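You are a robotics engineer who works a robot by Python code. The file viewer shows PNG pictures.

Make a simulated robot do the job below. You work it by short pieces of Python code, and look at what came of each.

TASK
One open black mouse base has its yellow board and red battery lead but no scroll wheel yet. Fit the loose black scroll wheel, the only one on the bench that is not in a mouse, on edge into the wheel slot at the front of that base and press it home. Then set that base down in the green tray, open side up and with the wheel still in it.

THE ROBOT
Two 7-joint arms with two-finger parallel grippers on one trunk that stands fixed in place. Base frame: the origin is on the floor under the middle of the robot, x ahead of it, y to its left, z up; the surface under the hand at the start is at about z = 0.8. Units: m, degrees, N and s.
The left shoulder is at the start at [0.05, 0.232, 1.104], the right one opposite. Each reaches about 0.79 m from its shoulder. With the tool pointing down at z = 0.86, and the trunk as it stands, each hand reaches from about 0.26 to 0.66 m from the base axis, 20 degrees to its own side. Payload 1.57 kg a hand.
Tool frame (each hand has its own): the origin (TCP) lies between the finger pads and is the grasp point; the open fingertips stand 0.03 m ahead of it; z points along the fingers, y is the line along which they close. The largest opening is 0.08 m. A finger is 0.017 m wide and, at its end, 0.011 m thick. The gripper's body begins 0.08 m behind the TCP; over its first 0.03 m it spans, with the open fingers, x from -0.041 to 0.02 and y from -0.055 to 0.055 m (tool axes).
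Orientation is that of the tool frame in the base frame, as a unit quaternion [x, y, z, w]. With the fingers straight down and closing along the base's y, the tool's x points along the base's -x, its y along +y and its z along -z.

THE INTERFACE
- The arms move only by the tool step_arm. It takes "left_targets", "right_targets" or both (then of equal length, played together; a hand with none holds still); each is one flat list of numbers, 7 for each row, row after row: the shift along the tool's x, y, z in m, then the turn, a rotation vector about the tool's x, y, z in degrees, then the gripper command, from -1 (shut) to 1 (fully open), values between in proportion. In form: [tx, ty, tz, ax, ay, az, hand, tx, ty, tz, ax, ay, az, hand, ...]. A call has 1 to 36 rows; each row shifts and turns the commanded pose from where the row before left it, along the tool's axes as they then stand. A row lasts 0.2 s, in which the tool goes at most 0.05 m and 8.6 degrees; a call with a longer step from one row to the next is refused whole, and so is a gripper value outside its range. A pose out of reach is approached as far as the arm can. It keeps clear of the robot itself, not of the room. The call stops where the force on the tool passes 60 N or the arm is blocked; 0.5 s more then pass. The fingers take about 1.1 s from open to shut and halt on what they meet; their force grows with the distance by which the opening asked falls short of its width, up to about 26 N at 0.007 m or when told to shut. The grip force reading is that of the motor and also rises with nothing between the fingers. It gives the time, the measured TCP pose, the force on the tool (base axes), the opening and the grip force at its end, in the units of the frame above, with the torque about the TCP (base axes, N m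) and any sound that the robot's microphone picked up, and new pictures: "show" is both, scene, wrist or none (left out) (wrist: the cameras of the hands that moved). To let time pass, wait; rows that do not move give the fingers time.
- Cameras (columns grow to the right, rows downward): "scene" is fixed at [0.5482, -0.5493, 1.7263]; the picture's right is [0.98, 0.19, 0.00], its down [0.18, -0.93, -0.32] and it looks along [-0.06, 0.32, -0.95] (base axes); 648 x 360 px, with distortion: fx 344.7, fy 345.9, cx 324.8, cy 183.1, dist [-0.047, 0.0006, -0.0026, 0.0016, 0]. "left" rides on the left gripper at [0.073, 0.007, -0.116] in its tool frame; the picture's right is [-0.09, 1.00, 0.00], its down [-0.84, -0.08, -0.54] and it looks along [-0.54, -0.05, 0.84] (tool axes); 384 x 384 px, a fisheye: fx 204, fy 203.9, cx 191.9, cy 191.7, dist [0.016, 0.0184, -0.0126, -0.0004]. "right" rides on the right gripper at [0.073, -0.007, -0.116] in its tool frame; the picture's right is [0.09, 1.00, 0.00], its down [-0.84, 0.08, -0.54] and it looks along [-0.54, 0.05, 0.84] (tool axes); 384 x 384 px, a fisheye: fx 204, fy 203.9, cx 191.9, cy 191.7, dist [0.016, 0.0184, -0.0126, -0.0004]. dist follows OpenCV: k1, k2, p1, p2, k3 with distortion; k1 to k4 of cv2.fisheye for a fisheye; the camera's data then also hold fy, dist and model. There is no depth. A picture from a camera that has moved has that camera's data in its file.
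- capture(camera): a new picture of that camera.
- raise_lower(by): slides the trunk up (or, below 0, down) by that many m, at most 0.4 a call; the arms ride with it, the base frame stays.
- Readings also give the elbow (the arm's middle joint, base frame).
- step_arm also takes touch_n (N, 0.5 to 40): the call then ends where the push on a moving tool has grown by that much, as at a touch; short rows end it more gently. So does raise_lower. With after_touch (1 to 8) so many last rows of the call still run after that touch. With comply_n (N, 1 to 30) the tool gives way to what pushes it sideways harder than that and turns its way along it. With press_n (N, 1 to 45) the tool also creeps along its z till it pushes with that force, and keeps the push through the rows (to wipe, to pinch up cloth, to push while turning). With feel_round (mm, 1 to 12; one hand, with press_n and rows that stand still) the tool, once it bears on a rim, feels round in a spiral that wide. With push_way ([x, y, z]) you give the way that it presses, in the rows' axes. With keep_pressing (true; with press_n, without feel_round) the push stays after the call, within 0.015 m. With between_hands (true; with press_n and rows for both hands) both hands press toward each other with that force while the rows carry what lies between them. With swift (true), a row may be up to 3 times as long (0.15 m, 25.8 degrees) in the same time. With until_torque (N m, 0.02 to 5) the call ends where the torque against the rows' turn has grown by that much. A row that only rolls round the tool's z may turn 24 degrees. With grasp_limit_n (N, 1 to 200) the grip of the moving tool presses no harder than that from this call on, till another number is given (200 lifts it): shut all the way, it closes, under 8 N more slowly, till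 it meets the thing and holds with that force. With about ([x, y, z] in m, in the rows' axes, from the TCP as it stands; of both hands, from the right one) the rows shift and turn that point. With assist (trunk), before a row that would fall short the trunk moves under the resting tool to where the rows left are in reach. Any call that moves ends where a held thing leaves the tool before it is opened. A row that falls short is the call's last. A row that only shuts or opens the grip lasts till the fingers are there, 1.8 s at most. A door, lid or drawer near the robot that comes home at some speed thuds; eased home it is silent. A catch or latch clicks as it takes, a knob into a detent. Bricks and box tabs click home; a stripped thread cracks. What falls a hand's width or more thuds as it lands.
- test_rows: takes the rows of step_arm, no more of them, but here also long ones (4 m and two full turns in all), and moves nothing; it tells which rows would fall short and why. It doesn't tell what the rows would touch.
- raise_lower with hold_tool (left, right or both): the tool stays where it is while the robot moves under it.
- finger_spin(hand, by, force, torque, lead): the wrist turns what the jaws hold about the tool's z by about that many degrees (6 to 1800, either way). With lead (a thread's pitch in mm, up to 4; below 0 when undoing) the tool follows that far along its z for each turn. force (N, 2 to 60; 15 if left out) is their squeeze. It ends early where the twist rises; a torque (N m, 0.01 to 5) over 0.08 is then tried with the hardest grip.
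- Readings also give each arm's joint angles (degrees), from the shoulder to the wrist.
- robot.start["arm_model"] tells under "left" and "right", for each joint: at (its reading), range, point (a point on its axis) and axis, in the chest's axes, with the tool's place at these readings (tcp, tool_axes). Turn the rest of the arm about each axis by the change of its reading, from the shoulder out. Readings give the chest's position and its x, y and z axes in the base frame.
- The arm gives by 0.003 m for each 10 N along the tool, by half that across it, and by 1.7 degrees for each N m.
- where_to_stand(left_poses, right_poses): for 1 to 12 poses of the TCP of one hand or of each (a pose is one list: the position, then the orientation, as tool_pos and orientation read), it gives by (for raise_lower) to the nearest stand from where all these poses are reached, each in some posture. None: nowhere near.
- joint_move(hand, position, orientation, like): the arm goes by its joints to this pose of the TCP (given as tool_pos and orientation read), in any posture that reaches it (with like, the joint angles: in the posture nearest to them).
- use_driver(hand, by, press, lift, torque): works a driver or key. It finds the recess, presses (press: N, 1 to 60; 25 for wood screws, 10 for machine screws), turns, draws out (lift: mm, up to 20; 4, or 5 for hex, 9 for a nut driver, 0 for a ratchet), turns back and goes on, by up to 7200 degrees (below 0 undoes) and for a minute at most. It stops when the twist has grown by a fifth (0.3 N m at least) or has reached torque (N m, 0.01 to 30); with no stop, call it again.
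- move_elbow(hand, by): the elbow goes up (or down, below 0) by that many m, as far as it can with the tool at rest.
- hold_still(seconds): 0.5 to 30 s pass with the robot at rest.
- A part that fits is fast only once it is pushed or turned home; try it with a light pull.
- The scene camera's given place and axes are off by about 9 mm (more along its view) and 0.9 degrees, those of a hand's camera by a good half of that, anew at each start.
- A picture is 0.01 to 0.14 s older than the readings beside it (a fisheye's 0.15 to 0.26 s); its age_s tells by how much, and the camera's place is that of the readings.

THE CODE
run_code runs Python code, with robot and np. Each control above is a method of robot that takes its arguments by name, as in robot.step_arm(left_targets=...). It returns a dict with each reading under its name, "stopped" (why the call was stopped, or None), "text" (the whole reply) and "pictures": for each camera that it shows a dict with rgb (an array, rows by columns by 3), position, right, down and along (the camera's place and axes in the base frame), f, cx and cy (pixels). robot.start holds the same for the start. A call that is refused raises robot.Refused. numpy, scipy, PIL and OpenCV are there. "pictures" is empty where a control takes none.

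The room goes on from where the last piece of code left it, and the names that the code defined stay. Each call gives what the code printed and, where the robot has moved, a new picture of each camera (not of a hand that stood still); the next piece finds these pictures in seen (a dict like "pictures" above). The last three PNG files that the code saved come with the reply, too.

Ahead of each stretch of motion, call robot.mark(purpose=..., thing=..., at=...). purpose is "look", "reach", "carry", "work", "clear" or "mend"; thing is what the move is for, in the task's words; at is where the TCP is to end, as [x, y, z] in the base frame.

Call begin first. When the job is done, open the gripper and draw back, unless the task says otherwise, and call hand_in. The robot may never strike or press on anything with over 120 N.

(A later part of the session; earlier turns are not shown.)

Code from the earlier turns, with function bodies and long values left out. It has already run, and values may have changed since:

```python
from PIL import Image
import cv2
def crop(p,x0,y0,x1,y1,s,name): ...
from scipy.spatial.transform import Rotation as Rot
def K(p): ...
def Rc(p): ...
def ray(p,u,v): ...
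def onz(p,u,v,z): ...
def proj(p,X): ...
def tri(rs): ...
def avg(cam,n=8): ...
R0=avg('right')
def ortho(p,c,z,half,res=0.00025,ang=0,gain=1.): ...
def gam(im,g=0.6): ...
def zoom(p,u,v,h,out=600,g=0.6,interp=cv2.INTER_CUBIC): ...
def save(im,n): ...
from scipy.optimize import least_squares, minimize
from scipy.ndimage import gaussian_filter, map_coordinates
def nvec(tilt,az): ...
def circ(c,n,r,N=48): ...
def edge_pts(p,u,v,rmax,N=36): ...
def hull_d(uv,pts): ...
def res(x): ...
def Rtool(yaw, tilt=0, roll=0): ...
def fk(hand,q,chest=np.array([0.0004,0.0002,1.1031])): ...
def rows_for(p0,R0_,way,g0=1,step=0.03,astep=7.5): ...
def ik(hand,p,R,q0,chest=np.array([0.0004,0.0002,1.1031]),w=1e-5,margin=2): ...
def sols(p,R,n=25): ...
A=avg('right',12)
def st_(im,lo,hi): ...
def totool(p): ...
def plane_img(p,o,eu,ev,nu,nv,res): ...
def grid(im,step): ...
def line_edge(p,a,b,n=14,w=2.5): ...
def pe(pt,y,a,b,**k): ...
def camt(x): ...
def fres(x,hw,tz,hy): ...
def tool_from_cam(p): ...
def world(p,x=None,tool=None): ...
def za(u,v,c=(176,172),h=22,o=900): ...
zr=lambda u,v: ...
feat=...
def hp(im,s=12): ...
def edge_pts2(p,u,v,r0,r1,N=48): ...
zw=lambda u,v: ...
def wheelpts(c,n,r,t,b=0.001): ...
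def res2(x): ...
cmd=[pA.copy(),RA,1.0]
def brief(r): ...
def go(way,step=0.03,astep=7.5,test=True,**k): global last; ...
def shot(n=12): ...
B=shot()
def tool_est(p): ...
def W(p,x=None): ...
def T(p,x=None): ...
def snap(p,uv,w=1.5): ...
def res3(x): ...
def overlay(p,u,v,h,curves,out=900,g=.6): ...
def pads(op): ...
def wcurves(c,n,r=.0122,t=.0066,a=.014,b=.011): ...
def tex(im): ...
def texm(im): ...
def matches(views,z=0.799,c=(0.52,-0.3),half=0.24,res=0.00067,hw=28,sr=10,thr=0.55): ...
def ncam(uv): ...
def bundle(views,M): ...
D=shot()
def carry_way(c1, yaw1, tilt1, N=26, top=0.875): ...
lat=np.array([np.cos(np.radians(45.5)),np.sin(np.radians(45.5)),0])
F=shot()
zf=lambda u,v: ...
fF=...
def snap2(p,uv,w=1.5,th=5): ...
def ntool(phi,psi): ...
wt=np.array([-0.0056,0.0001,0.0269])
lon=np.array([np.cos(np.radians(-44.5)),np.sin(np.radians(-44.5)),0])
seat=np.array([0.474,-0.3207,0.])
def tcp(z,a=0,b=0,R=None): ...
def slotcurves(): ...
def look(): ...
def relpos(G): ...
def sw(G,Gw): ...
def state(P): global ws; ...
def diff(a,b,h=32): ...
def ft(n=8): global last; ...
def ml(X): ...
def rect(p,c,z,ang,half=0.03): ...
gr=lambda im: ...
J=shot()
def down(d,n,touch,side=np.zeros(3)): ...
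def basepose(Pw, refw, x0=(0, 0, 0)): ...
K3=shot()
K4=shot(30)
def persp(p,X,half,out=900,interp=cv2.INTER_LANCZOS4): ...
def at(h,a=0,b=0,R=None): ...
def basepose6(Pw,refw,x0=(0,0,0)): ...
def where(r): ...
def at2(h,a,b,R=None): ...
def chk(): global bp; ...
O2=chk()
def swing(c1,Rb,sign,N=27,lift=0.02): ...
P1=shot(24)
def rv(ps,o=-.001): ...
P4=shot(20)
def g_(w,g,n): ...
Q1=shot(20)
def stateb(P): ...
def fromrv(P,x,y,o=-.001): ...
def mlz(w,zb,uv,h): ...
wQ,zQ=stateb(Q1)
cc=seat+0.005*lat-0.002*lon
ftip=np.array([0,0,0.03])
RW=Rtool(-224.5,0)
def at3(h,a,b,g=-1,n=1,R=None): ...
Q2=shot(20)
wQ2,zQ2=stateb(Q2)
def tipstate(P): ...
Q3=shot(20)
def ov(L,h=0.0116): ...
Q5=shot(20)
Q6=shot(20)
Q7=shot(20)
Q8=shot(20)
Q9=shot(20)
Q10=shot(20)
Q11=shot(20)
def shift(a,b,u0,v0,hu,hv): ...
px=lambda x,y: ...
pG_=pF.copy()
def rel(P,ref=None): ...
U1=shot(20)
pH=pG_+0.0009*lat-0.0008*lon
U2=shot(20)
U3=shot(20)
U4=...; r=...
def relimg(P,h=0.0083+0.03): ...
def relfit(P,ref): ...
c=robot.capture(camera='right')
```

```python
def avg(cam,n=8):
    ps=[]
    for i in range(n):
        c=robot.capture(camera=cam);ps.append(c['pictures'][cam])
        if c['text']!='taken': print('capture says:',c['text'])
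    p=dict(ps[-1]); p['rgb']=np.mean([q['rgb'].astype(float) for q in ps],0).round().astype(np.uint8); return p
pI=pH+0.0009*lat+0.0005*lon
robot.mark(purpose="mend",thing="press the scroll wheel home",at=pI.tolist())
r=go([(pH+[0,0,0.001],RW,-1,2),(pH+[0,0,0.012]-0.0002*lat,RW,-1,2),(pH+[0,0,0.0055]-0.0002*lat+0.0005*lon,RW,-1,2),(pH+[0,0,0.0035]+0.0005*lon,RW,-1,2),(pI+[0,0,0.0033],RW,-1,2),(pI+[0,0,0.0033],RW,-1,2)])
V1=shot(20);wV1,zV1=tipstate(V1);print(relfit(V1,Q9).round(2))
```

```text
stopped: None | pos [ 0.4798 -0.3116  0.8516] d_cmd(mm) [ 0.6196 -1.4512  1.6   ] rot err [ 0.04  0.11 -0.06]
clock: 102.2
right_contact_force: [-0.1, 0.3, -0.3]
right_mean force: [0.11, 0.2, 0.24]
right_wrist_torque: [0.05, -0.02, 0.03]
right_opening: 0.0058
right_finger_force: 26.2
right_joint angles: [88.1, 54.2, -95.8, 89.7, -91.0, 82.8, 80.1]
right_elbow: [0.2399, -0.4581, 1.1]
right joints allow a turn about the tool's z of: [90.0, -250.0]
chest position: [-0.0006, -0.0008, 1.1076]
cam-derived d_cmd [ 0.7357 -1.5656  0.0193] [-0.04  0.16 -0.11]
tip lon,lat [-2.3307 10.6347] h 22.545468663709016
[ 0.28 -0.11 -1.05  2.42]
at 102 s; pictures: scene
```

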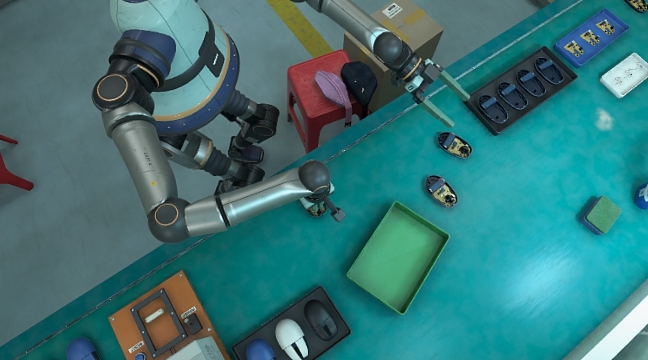

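```python
pJ=pI+0.0002*lat-0.0004*lon
robot.mark(purpose="work",thing="press the scroll wheel home",at=pJ.tolist())
r=go([(pJ+[0,0,-0.0005],RW,-1,5),(pJ+[0,0,-0.0005],RW,-1,2)])
V2=shot(20);print(relfit(V2,Q9).round(2))
if 'heard' not in r:
    r=go([(pJ+[0,0,-0.0052]-0.0008*lat,RW,-1,5),(pJ+[0,0,-0.0052]-0.0008*lat,RW,-1,3)])
    V3=shot(20);print(relfit(V3,Q9).round(2))
```

```text
stopped: None | pos [ 0.4779 -0.3111  0.8496] d_cmd(mm) [-1.1353 -1.3742  3.4   ] rot err [-0.06  0.15 -0.06]
clock: 103.7
right_contact_force: [0.1, -0.9, 2.9]
right_mean force: [-0.26, -0.33, 2.59]
right_wrist_torque: [-0.03, 0.0, 0.02]
right_opening: 0.0058
right_finger_force: 26.1
right_joint angles: [87.7, 54.1, -95.9, 89.6, -91.2, 82.5, 80.1]
right_elbow: [0.2393, -0.4593, 1.0976]
right joints allow a turn about the tool's z of: [90.0, -250.0]
chest position: [-0.0008, -0.0007, 1.1076]
cam-derived d_cmd [ 0.3831 -0.2475  3.4456] [ 0.17  0.11 -0.12]
[ 0.23 -0.12 -1.03  0.13]
stopped: None | pos [ 0.4777 -0.311   0.8496] d_cmd(mm) [-0.7746 -0.7036  8.1   ] rot err [ 0.06 -0.15 -0.02]
clock: 105.4
right_contact_force: [1.1, -1.6, 9.1]
right_mean force: [1.29, -0.86, 11.03]
right_wrist_torque: [-0.15, 0.03, 0.05]
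right_opening: 0.0058
right_finger_force: 25.6
right_joint angles: [87.6, 54.4, -95.8, 90.0, -91.5, 82.2, 80.3]
right_elbow: [0.2366, -0.4628, 1.0964]
right joints allow a turn about the tool's z of: [90.0, -250.0]
chest position: [-0.0013, -0.0007, 1.1083]
cam-derived d_cmd [ 0.7798 -1.4143  6.7194] [-0.05 -0.24 -0.03]
[ 0.13 -0.12 -1.04 -0.02]
at 107 s; pictures: scene
```

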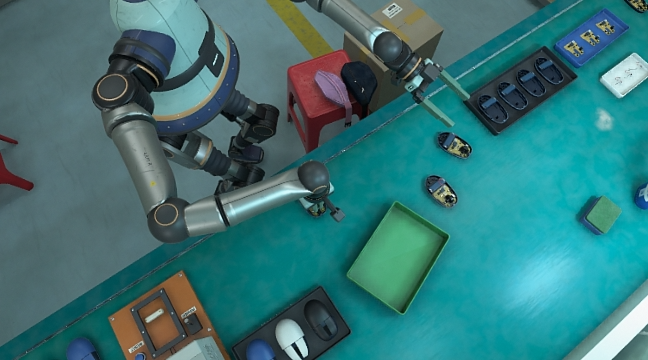

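```python
vs=[R0,A,B,D,F,J,K3,K4,O2,P1,P4,Q1,Q2,Q9];names='R0 A B D F J K3 K4 O2 P1 P4 Q1 Q2 Q9'.split()
for p in (J,K3,K4,O2,P4,Q9): p.pop('cmd',None)
M=matches(vs,thr=0.62);print(len(M))
idx=np.random.default_rng(0).permutation(len(M))[:3000]
xg,wg=bundle(vs,[M[i] for i in idx]);WG=dict(zip(names,wg));zg=xg[9]/1000
def mg(X): return np.array([(X-seat)@lon,(X-seat)@lat,X[2]-zg])*1000
for n in('D','J','K3','K4','O2','P4'):
    t,R=WG[n]['tool'];print(n,mg(t+R.apply(wt)).round(2))
t,R=WG['Q9']['tool'];print('Q9 tip',mg(t+R.apply(ftip)))
def oq(w,z,x,y): return proj(w,cc[:]+((x%900)-450)*.00005*lon-(y-450)*.00005*lat+[0,0,z+0.014])[0]
for k,a,b in(('stub',(447,285),(1343,285)),('sw enc',(632,195),(1567,178)),('sw post',(625,632),(1557,617)),('button',(395,700),(1368,668))):
    X,e=tri([ray(WG['Q1'],*oq(wQ,zQ,*a)),ray(WG['Q2'],*oq(wQ2,zQ2,*b))]);print(k,mg(X).round(2),e)
for k,(a,b) in feat.items():
    rs=[ray(WG['A'],*za(*a)),ray(WG['F'],*zf(*fF[k]))]+([ray(WG['R0'],*zr(*b))] if k!='post top' else [])
    X,e=tri(rs);print(k,mg(X).round(2),e)
```

```text
4962
cal [  3.6952  -1.1036   3.2945  -0.3791  -0.0487  -0.0473   8.2559  29.6041  40.0747 798.8554] 
sd [0.4119 0.1409 0.6993 0.0456 0.0381 0.0787 0.1228 0.5259 0.2102 0.4766] 
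poses [[ 1.43  1.19 -0.72  0.16  0.11  0.07]
 [-0.97  0.55 -0.96 -0.13  0.22  0.36]
 [-0.45 -0.26 -0.7   0.04  0.26 -0.03]
 [-0.05 -0.7  -0.04 -0.06 -0.03 -0.  ]
 [-0.46 -0.04 -0.73  0.17  0.08  0.19]
 [-0.45  0.16  0.75 -0.02 -0.06 -0.01]
 [ 0.36  0.42 -0.54 -0.02 -0.02 -0.01]
 [-0.07  1.31  0.61 -0.02 -0.08 -0.01]
 [-0.02  0.14  0.47 -0.08  0.01 -0.06]
 [-0.06 -0.34  0.98  0.05  0.09 -0.29]
 [-0.13  0.15  0.75  0.09 -0.05 -0.11]
 [ 0.43 -1.08 -1.14  0.02 -0.09 -0.22]
 [ 0.63 -0.3   0.74  0.05 -0.09  0.28]
 [ 0.37 -0.57  0.13  0.03  0.    0.08]] med res mm 0.15930983442831448
D [ 26.76 100.1    8.18]
J [-0.57  0.12 18.43]
K3 [-1.5  -0.52 15.73]
K4 [-1.06 -0.41 13.13]
O2 [ 0.12 -0.16 13.48]
P4 [-1.28  5.5  13.8 ]
Q9 tip [-2.8406  8.3562 20.1875]
stub [-2.08 13.05 14.59] [0.0001, 0.0001]
sw enc [ 7.74 18.52 11.22] [0.0, 0.0]
sw post [ 7.32 -3.81 11.54] [0.0, 0.0]
button [-3.96 -6.75  8.11] [0.0001, 0.0001]
slot rear enc [-12.73   5.46   5.19] [0.0002, 0.0002, 0.0002]
slot rear post [-12.91  -4.19   5.38] [0.0003, 0.0004, 0.0004]
sw enc top [10.48 12.85 12.07] [0.0002, 0.0002, 0.0001]
sw post top [10.31 -9.69 11.6 ] [0.0001, 0.0002, 0.0002]
enc top [-0.47 14.92 19.27] [0.0002, 0.0002, 0.0001]
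post top [ -0.77 -13.27   8.62] [0.0002, 0.0002]
white [-18.54   4.95   9.31] [0.0002, 0.0003, 0.0005]
front notch [18.67  0.87  8.64] [0.0002, 0.0004, 0.0004]
at 107 s; pictures: none, as the robot has not moved
```

```python
pK=pJ+[0,0,-0.0102]-0.002*lat+0.0008*lon
r=go([(pK,RW,-1,6),(pK,RW,-1,5)])
V4=shot(20);print(relfit(V4,Q9).round(2));rel(V4)
```

```text
stopped: None | pos [ 0.4776 -0.311   0.8496] d_cmd(mm) [-0.6041  0.7131 13.1   ] rot err [ 0.17 -0.19 -0.02]
clock: 112.4
right_contact_force: [0.1, -0.1, 17.4]
right_mean force: [-0.32, -0.1, 18.17]
right_wrist_torque: [-0.04, 0.07, 0.04]
right_opening: 0.0059
right_finger_force: 25.8
right_joint angles: [87.5, 54.4, -95.7, 89.8, -91.5, 82.1, 80.1]
right_elbow: [0.2382, -0.4602, 1.0967]
right joints allow a turn about the tool's z of: [90.0, -250.0]
chest position: [-0.0009, -0.0, 1.1066]
cam-derived d_cmd [ 1.3297  1.1371 12.7172] [ 0.11 -0.38 -0.05]
[ 0.12 -0.06 -1.   -0.01]
base in picture vs snap pose: front [-0.43  0.06] rear [0.4  0.24] wheel [0.04 0.03]
at 112 s; pictures: scene
```

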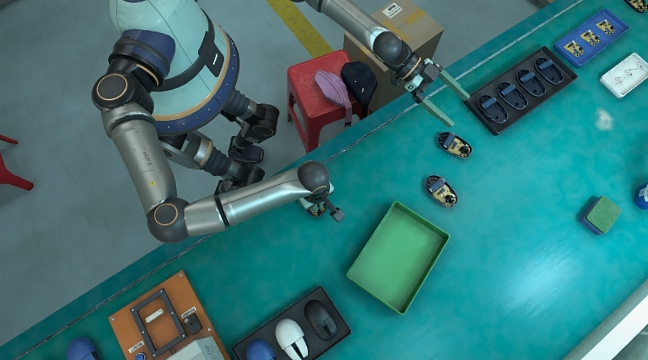

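```python
robot.mark(purpose="work",thing="check the scroll wheel with a light pull",at=(pJ+[0,0,0.009]).tolist())
r=go([(pJ+[0,0,0.0005],RW,-1,3),(pJ+[0,0,0.009],RW,-1,5),(pJ+[0,0,0.009],RW,-1,3)])
V5=shot(20);wV5,zV5=tipstate(V5);print(relfit(V5,Q9).round(2));diff(V4,V5,50)
```

```text
stopped: None | pos [ 0.478  -0.3106  0.8574] d_cmd(mm) [-1.0353 -0.8742  1.7   ] rot err [ 0.09  0.21 -0.06]
clock: 114.7
right_contact_force: [0.1, 0.4, -0.6]
right_mean force: [0.29, 0.03, -0.1]
right_wrist_torque: [-0.02, 0.0, -0.01]
right_opening: 0.0059
right_finger_force: 25.9
right_joint angles: [88.4, 54.5, -95.2, 90.2, -90.8, 83.6, 80.3]
right_elbow: [0.2364, -0.4594, 1.1019]
right joints allow a turn about the tool's z of: [90.0, -250.0]
chest position: [0.0003, -0.0012, 1.1066]
cam-derived d_cmd [-0.3989 -2.5251  1.7746] [ 0.02  0.16 -0.15]
tip lon,lat [-3.3426 10.046 ] h 28.10097690415671
[-0.18 -0.5  -1.07  7.79]
at 115 s; pictures: scene, right, a.png
```

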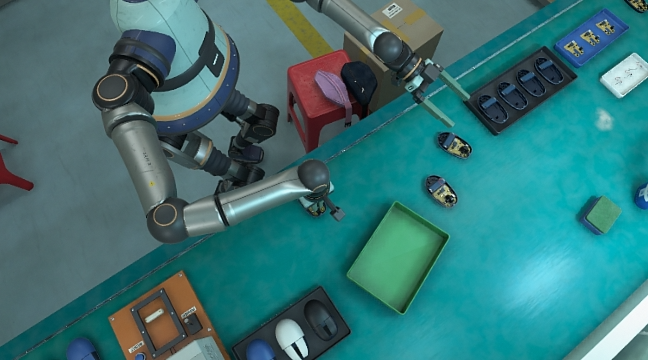

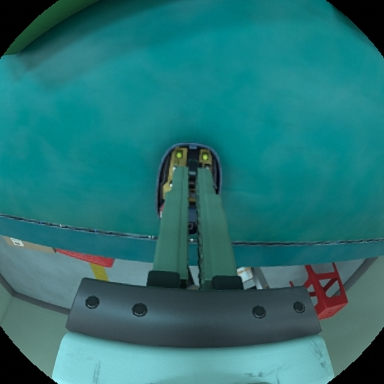

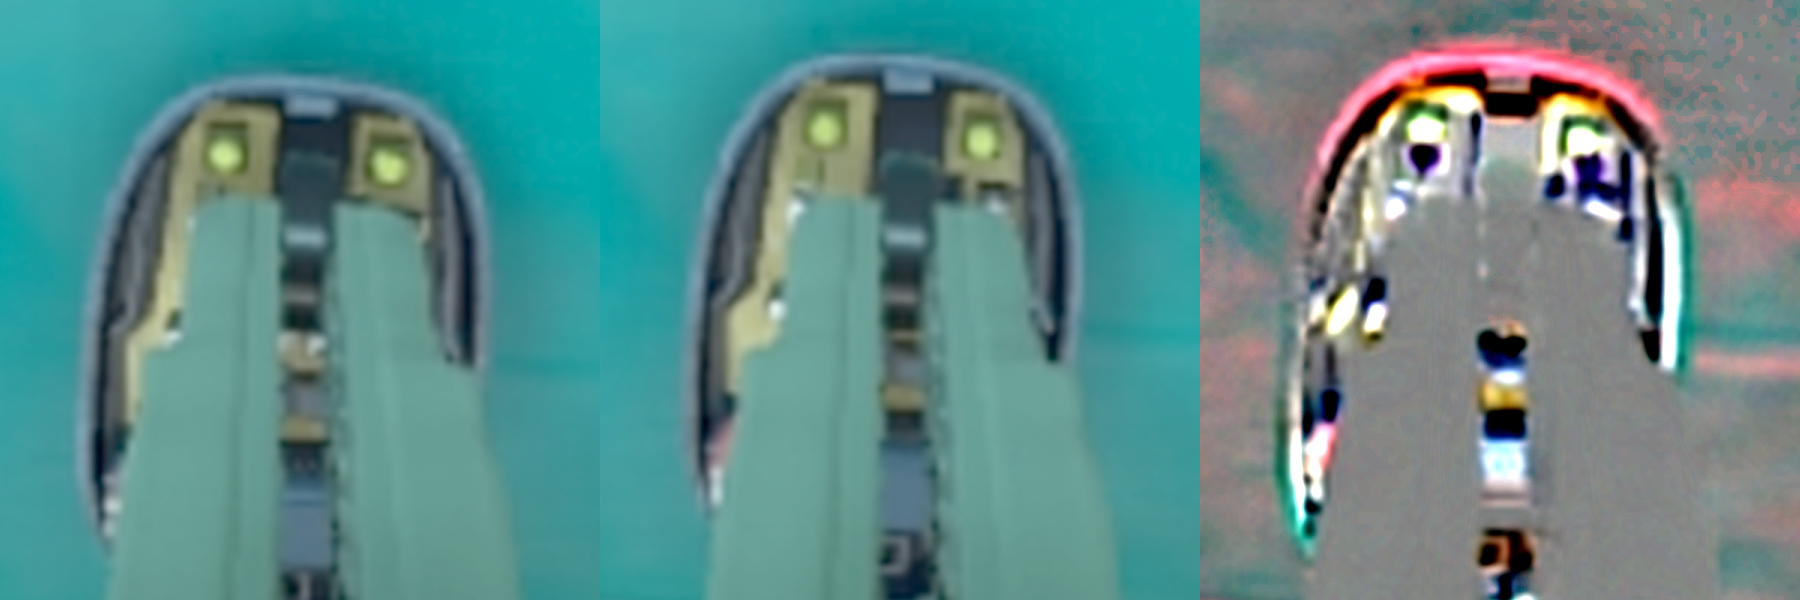

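```python
import time
for i in range(4):
    t0=time.time();r=robot.hold_still(seconds=30);last=r
    print(r['clock'],r.get('heard'),r['right_mean force'],r['right_opening'],round(time.time()-t0,1))
    if 'heard' in r: break
```

```text
144.7 None [-0.03, -0.06, -0.01] 0.0058 10.6
174.7 None [-0.01, -0.03, 0.0] 0.0058 10.5
204.7 None [-0.04, 0.01, -0.02] 0.0058 10.1
234.7 None [0.04, -0.02, -0.05] 0.0058 11.6
at 235 s; pictures: scene
```

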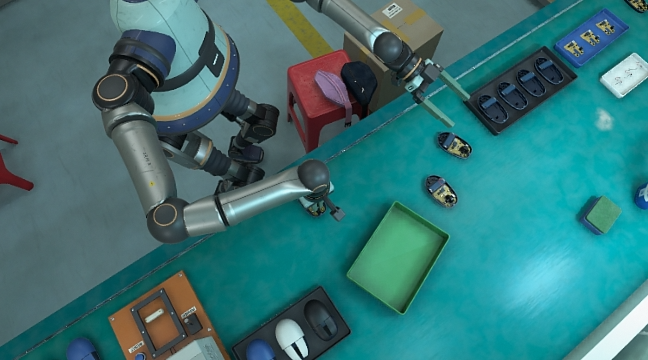

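```python
RW2=Rtool(-223.5,0)
pM=pJ+0.0002*lon
robot.mark(purpose="mend",thing="press the scroll wheel home",at=pM.tolist())
r=go([(pM+[0,0,0.035],RW2,-1,3),(pM+[0,0,0.035],RW2,-1,1),(pM+[0,0,0.009],RW2,-1,3),(pM+[0,0,0.004],RW2,-1,3),(pM+0.0006*lat+[0,0,0.0035],RW2,-1,2),(pM+0.0006*lat+[0,0,0.0035],RW2,-1,2)])
X1=shot(16);print(relfit(X1,Q9).round(2))
```

```text
stopped: None | pos [ 0.4768 -0.3107  0.8529] d_cmd(mm) [-2.7985 -1.2619  2.7   ] rot err [ 0.04  0.11 -0.29]
clock: 237.9
right_contact_force: [-0.2, -0.5, -1.0]
right_mean force: [0.08, 0.12, -0.01]
right_wrist_torque: [-0.03, 0.02, 0.0]
right_opening: 0.0058
right_finger_force: 25.6
right_joint angles: [88.9, 54.3, -96.9, 90.0, -90.6, 82.3, 79.4]
right_elbow: [0.2391, -0.4631, 1.0986]
right joints allow a turn about the tool's z of: [90.0, -250.0]
chest position: [0.0003, -0.0012, 1.1064]
cam-derived d_cmd [-1.4028 -2.247   1.0729] [-0.01  0.08 -0.27]
[ 0.51 -0.51 -0.23  3.45]
at 238 s; pictures: scene, right
```

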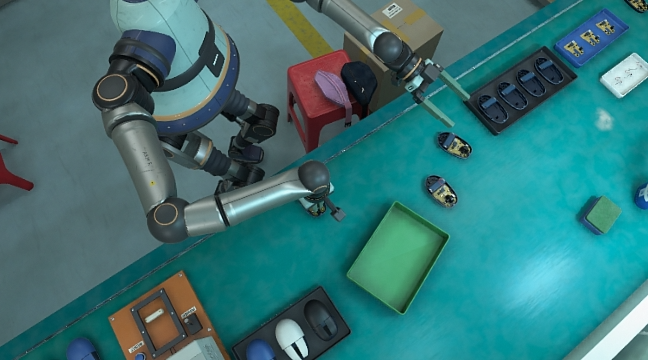

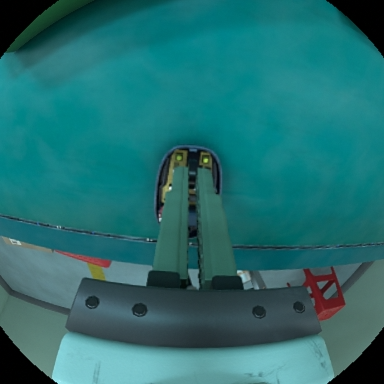

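```python
pN=pM+0.0014*lat-0.0009*lon
robot.mark(purpose="work",thing="press the scroll wheel home",at=pN.tolist())
def stepz(p,n=2,R=None):
    import io,contextlib
    R=RW2 if R is None else R
    with contextlib.redirect_stdout(io.StringIO()):
        r=go([(p,R,-1,n),(p,R,-1,2)],test=False);P=shot(8)
    print(r['clock'],'F',r['right_mean force'],'T',r['right_wrist_torque'],'heard',r.get('heard'),r['stopped'],'rel',relfit(P,Q9).round(2));return r,P
for dz,dl in((2.2,0),(0.8,0.1),(-0.6,0.1),(-2.5,0),(-5.5,-0.5)):
    r,X2=stepz(pN+[0,0,dz/1000]+dl/1000*lat)
    if 'heard' in r: break
```

```text
238.8 F [-0.05, -0.22, 0.62] T [0.01, 0.02, -0.02] heard None None rel [-0.39 -0.26 -1.25  2.14]
239.7 F [-0.19, 0.04, -0.23] T [-0.02, 0.01, 0.0] heard None None rel [-0.38 -0.35 -1.37  0.69]
240.6 F [-0.28, -1.37, 1.72] T [0.0, 0.01, 0.02] heard None None rel [-0.42 -0.29 -1.4   0.07]
241.5 F [-0.6, -0.87, 6.32] T [0.07, 0.06, 0.0] heard None None rel [-0.4  -0.26 -1.36  0.04]
242.4 F [-1.48, -1.77, 10.09] T [0.02, 0.12, 0.02] heard None None rel [-0.37 -0.23 -1.37  0.06]
at 243 s; pictures: scene
```

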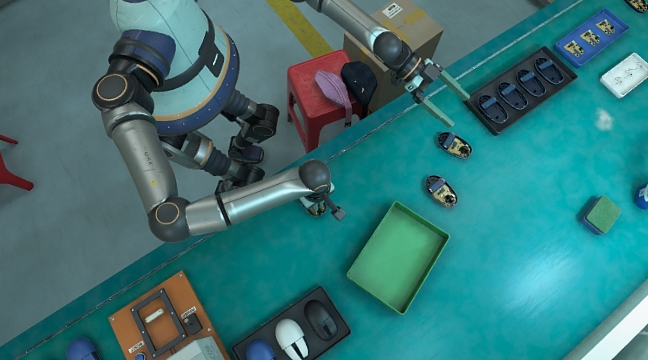

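```python
r,X3=stepz(pN+[0,0,-0.0105]-0.0005*lat+0.0005*lon,4)
r,X4=stepz(pN+[0,0,-0.0012]-0.0003*lat,4)
```

```text
243.9 F [-4.61, -1.58, 21.13] T [-0.07, 0.2, 0.01] heard None None rel [-0.39 -0.08 -1.37 -0.09]
245.2 F [-1.23, 0.38, 5.26] T [0.0, 0.06, 0.0] heard None None rel [-0.37 -0.08 -1.39 -0.05]
at 245 s; pictures: scene
```

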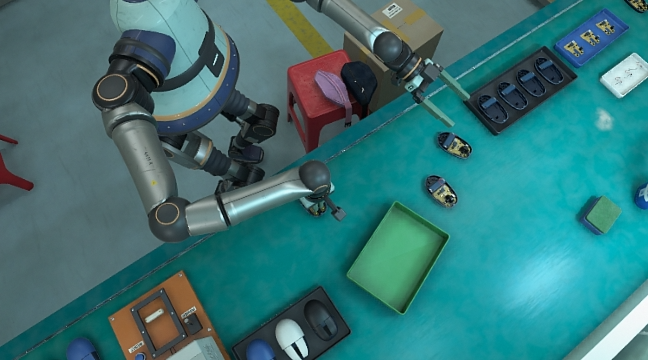

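```python
pO=pN+[0,0,0.0006]-0.0003*lat-0.0003*lon
r,X5=stepz(pO,2)
robot.mark(purpose="clear",thing="scroll wheel",at=(pO+[0,0,0.014]).tolist())
r=go([(pO,RW2,-0.55,1),(pO+[0,0,0.004],RW2,-0.55,1),(pO+[0,0,0.015],RW2,-0.55,2)])
X6=shot(24);wX6,zX6=tipstate(X6)
cc2=cc+0.004*lat
save(np.hstack([grid(st_(gam(ortho(w,c_,z+0.014,0.0225,0.00005,ang=-44.5),.7),0,200),100) for w,z,c_ in((wQ2,zQ2,cc),(wX6,zX6,cc2))]),'b.png')
save(zoom(X6,192,165,32,1000,.65,cv2.INTER_LANCZOS4),'a.png')
```

```text
246.1 F [-0.45, 1.64, 1.77] T [0.14, 0.0, -0.03] heard None None rel [-0.17 -0.13 -1.36  0.15]
stopped: None | pos [ 0.479  -0.309   0.8639] d_cmd(mm) [-0.0931 -0.7596  1.6   ] rot err [ 0.15  0.06 -0.29]
clock: 248.0
right_contact_force: [0.5, 0.1, 0.0]
right_wrist_torque: [0.0, -0.03, 0.03]
right_opening: 0.0178
right_finger_force: 0.0
right_joint angles: [89.7, 54.4, -95.9, 90.3, -90.1, 84.0, 79.6]
right_elbow: [0.2412, -0.46, 1.1047]
right joints allow a turn about the tool's z of: [90.0, -250.0]
chest position: [-0.0008, 0.0005, 1.1066]
cam-derived d_cmd [-1.1396 -1.7006  1.6506] [ 0.09  0.08 -0.21]
tip lon,lat [-3.9576 11.7157] h 34.56527297338857
at 248 s; pictures: scene, right, b.png, a.png
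```

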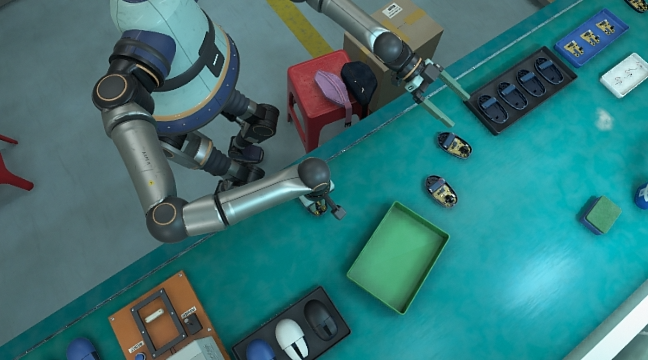

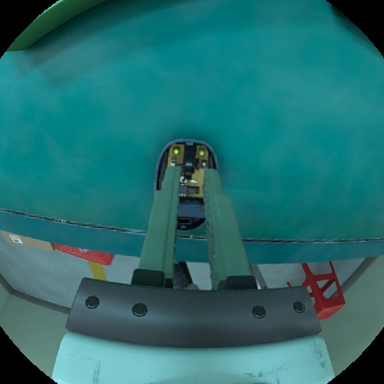

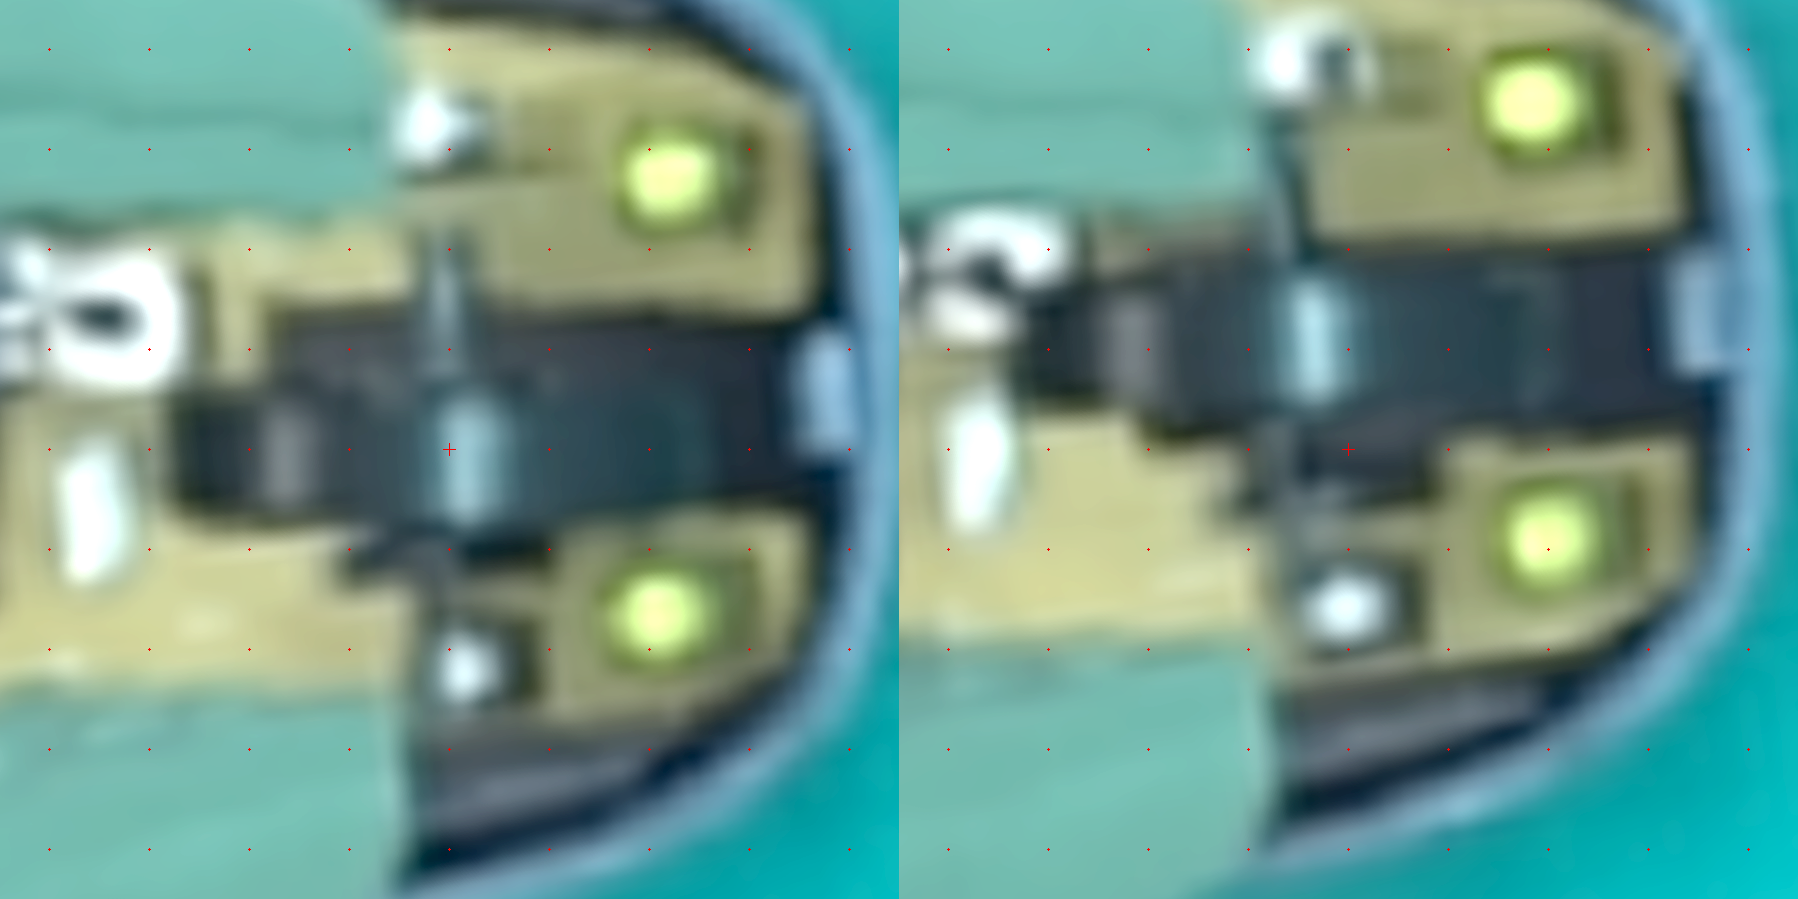

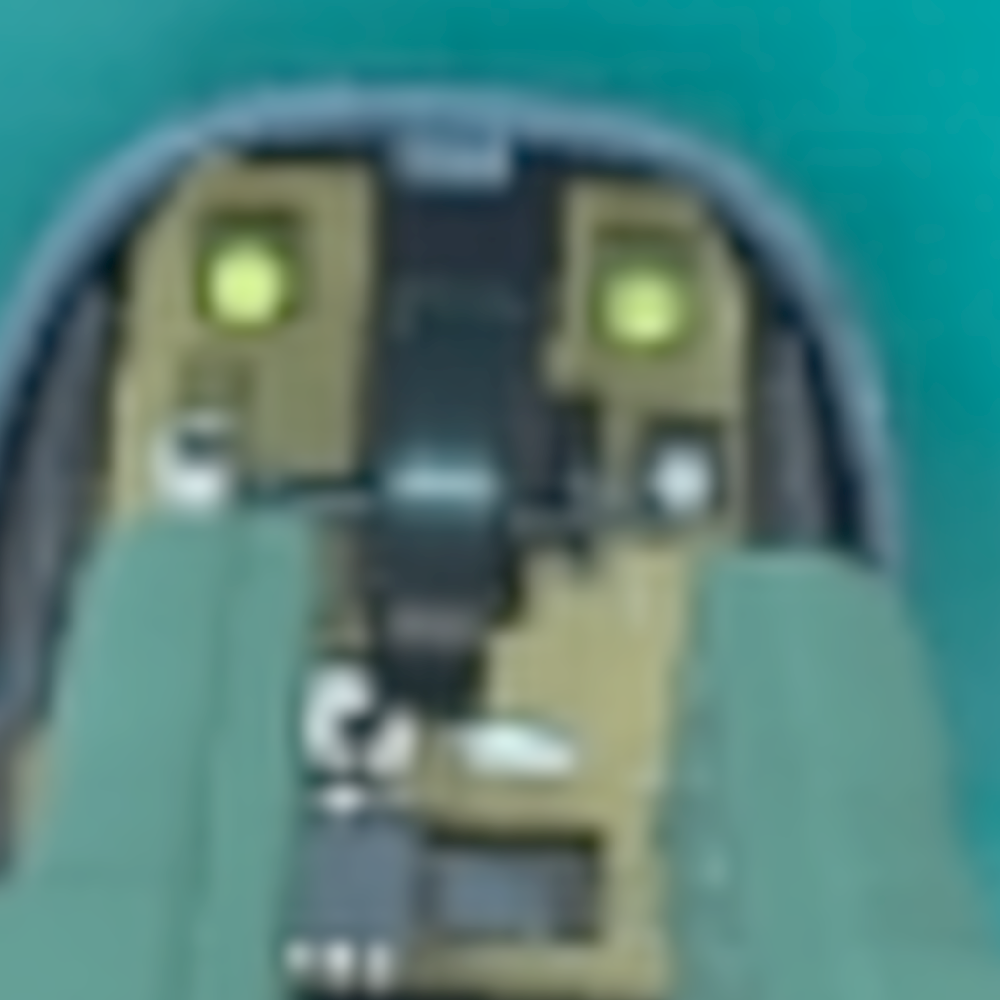

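```python
# wheel centre from the picture: stub at x=1285 -> lon, top highlight at y=340 -> lat
wl_lon=-2+(1285-1350)*0.05; wl_lat=9+(450-340)*0.05+0.4;print(wl_lon,wl_lat)
t,R=wX6['tool'];m=ml(t+R.apply(ftip))
pTop=cmd[0]+(wl_lon-m[0])/1000*lon+(wl_lat-m[1])/1000*lat
RW3=Rtool(-221.5,0)
robot.mark(purpose="work",thing="press the scroll wheel home",at=(pTop+[0,0,-0.007]).tolist())
r=go([(pTop+[0,0,-0.001],RW3,-1,3),(pTop+[0,0,-0.0085],RW3,-1,6),(pTop+[0,0,-0.0085],RW3,-1,3)])
Y1=shot(16);wY1,zY1=tipstate(Y1);print(relfit(Y1,Q9))
save(zoom(Y1,192,165,32,1000,.65,cv2.INTER_LANCZOS4),'a.png')
```

```text
-5.25 14.9
stopped: None | pos [ 0.48   -0.3058  0.8571] d_cmd(mm) [-0.4031 -0.7367  3.3   ] rot err [ 0.04  0.11 -0.08]
clock: 250.4
right_contact_force: [0.0, -1.0, 1.8]
right_mean force: [-0.08, -0.19, 1.87]
right_wrist_torque: [0.01, 0.0, -0.01]
right_opening: 0.0001
right_finger_force: 18.0
right_joint angles: [88.8, 53.6, -96.0, 89.7, -90.6, 83.1, 77.7]
right_elbow: [0.2423, -0.4556, 1.1001]
right joints allow a turn about the tool's z of: [90.0, -250.0]
chest position: [-0.0009, 0.0006, 1.1066]
cam-derived d_cmd [ 0.9779 -2.8256  2.0442] [ 0.   -0.06 -0.08]
tip lon,lat [-4.8503 14.9924] h 26.82160287445356
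[-1.8431  0.1357  0.3012  6.6034]
at 250 s; pictures: scene, right, a.png
```

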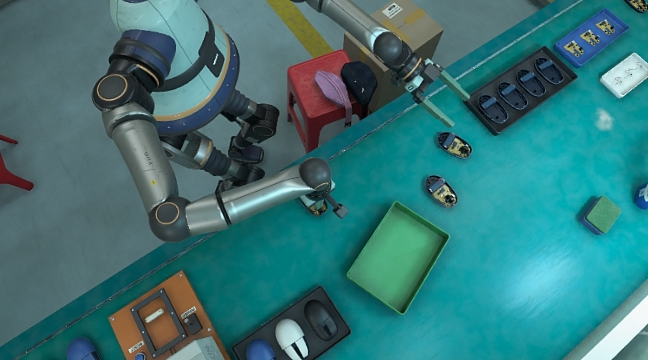

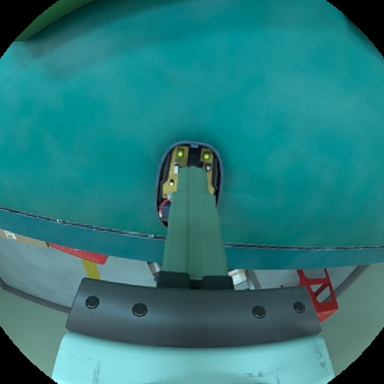

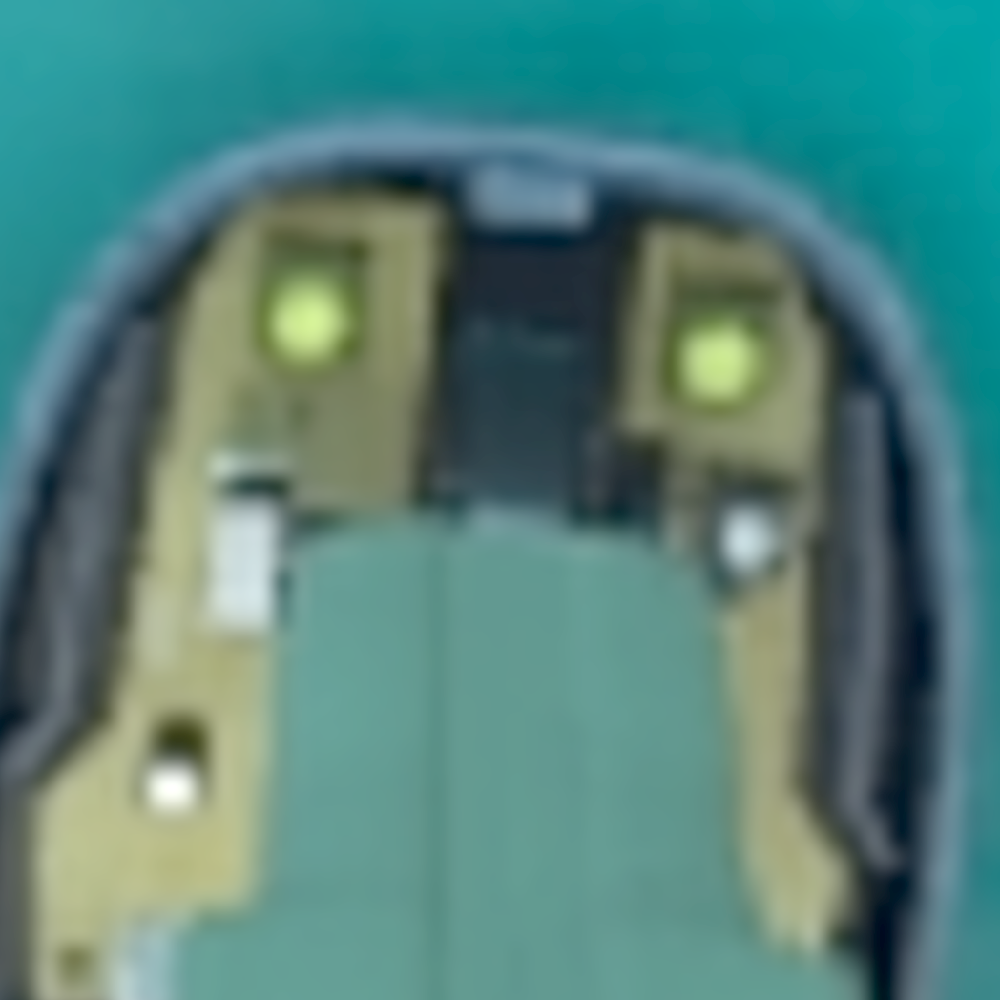

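```python
pY=cmd[0].copy()
for d in(3,6.5,11):
    r,Y2=stepz(pY+[0,0,-d/1000]-0.17*d/1000*lat+0.04*d/1000*lon,3,RW3)
    if 'heard' in r: break
diff(Y1,Y2,50)
```

```text
251.5 F [-0.92, -0.64, 6.37] T [-0.03, 0.07, 0.01] heard None None rel [-2.    0.16  0.28  6.46]
252.6 F [-1.29, -0.42, 12.14] T [-0.03, 0.05, 0.02] heard None None rel [-2.03  0.25  0.37  6.5 ]
253.7 F [-2.85, -0.86, 20.65] T [-0.03, 0.11, 0.01] heard None None rel [-2.02  0.27  0.28  6.36]
at 254 s; pictures: scene, a.png
```

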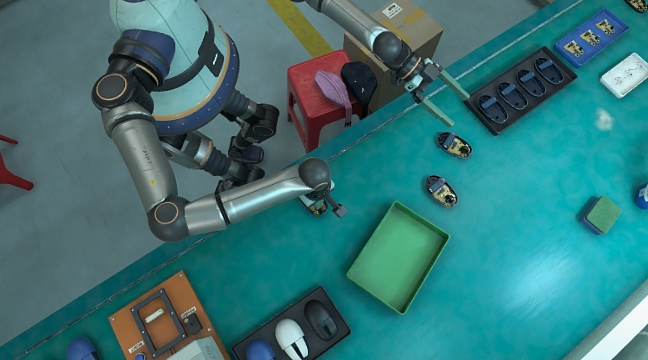

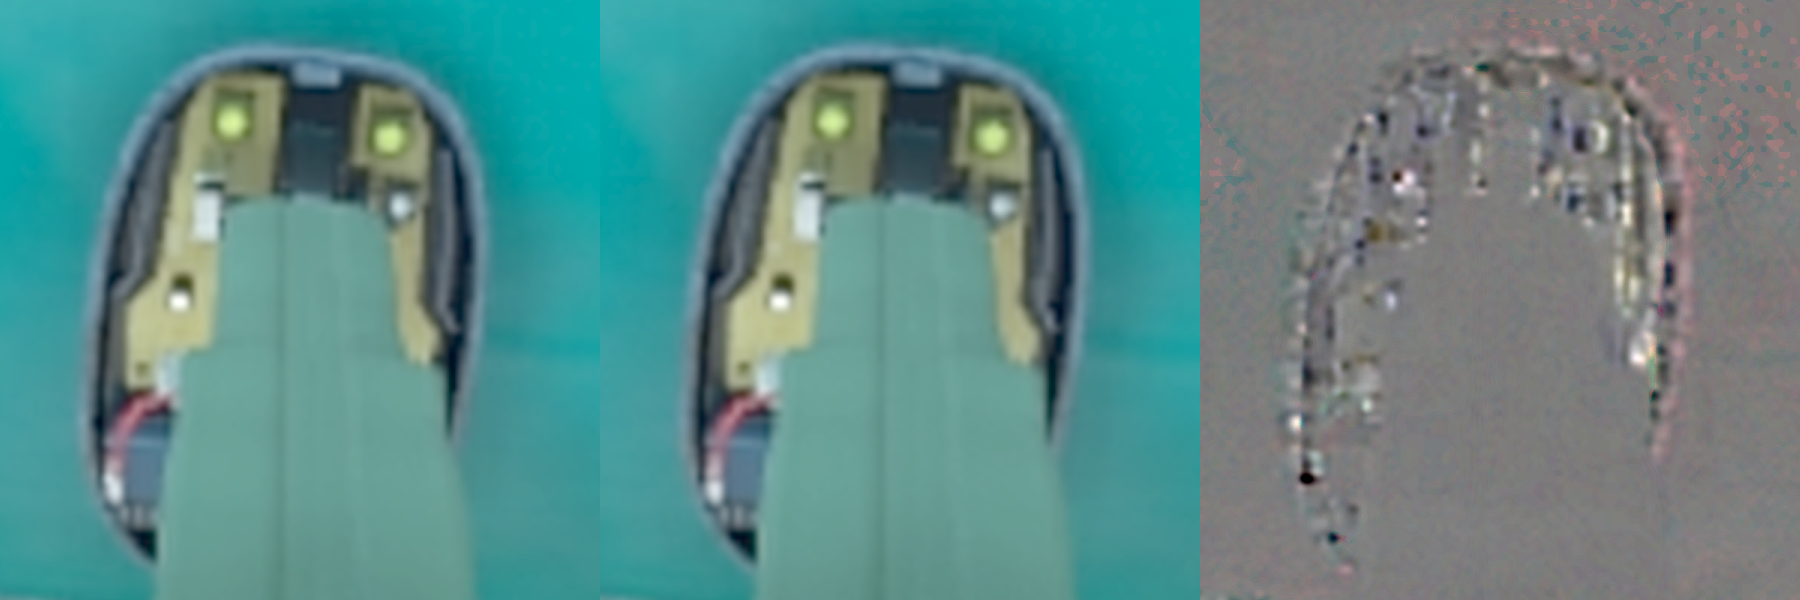

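```python
import inspect
ims=[zoom(p,192,192,150,500,0.55) for p in [Q9,X6,Y1,Y2]]
Image.fromarray(np.vstack([np.hstack(ims[:2]),np.hstack(ims[2:])])).save('a.png')
Sx=avg('scene',8)
Image.fromarray(Sx['rgb']).resize((1296,720),Image.BICUBIC).save('b.png')
```

```text
at 254 s; pictures: a.png, b.png
```

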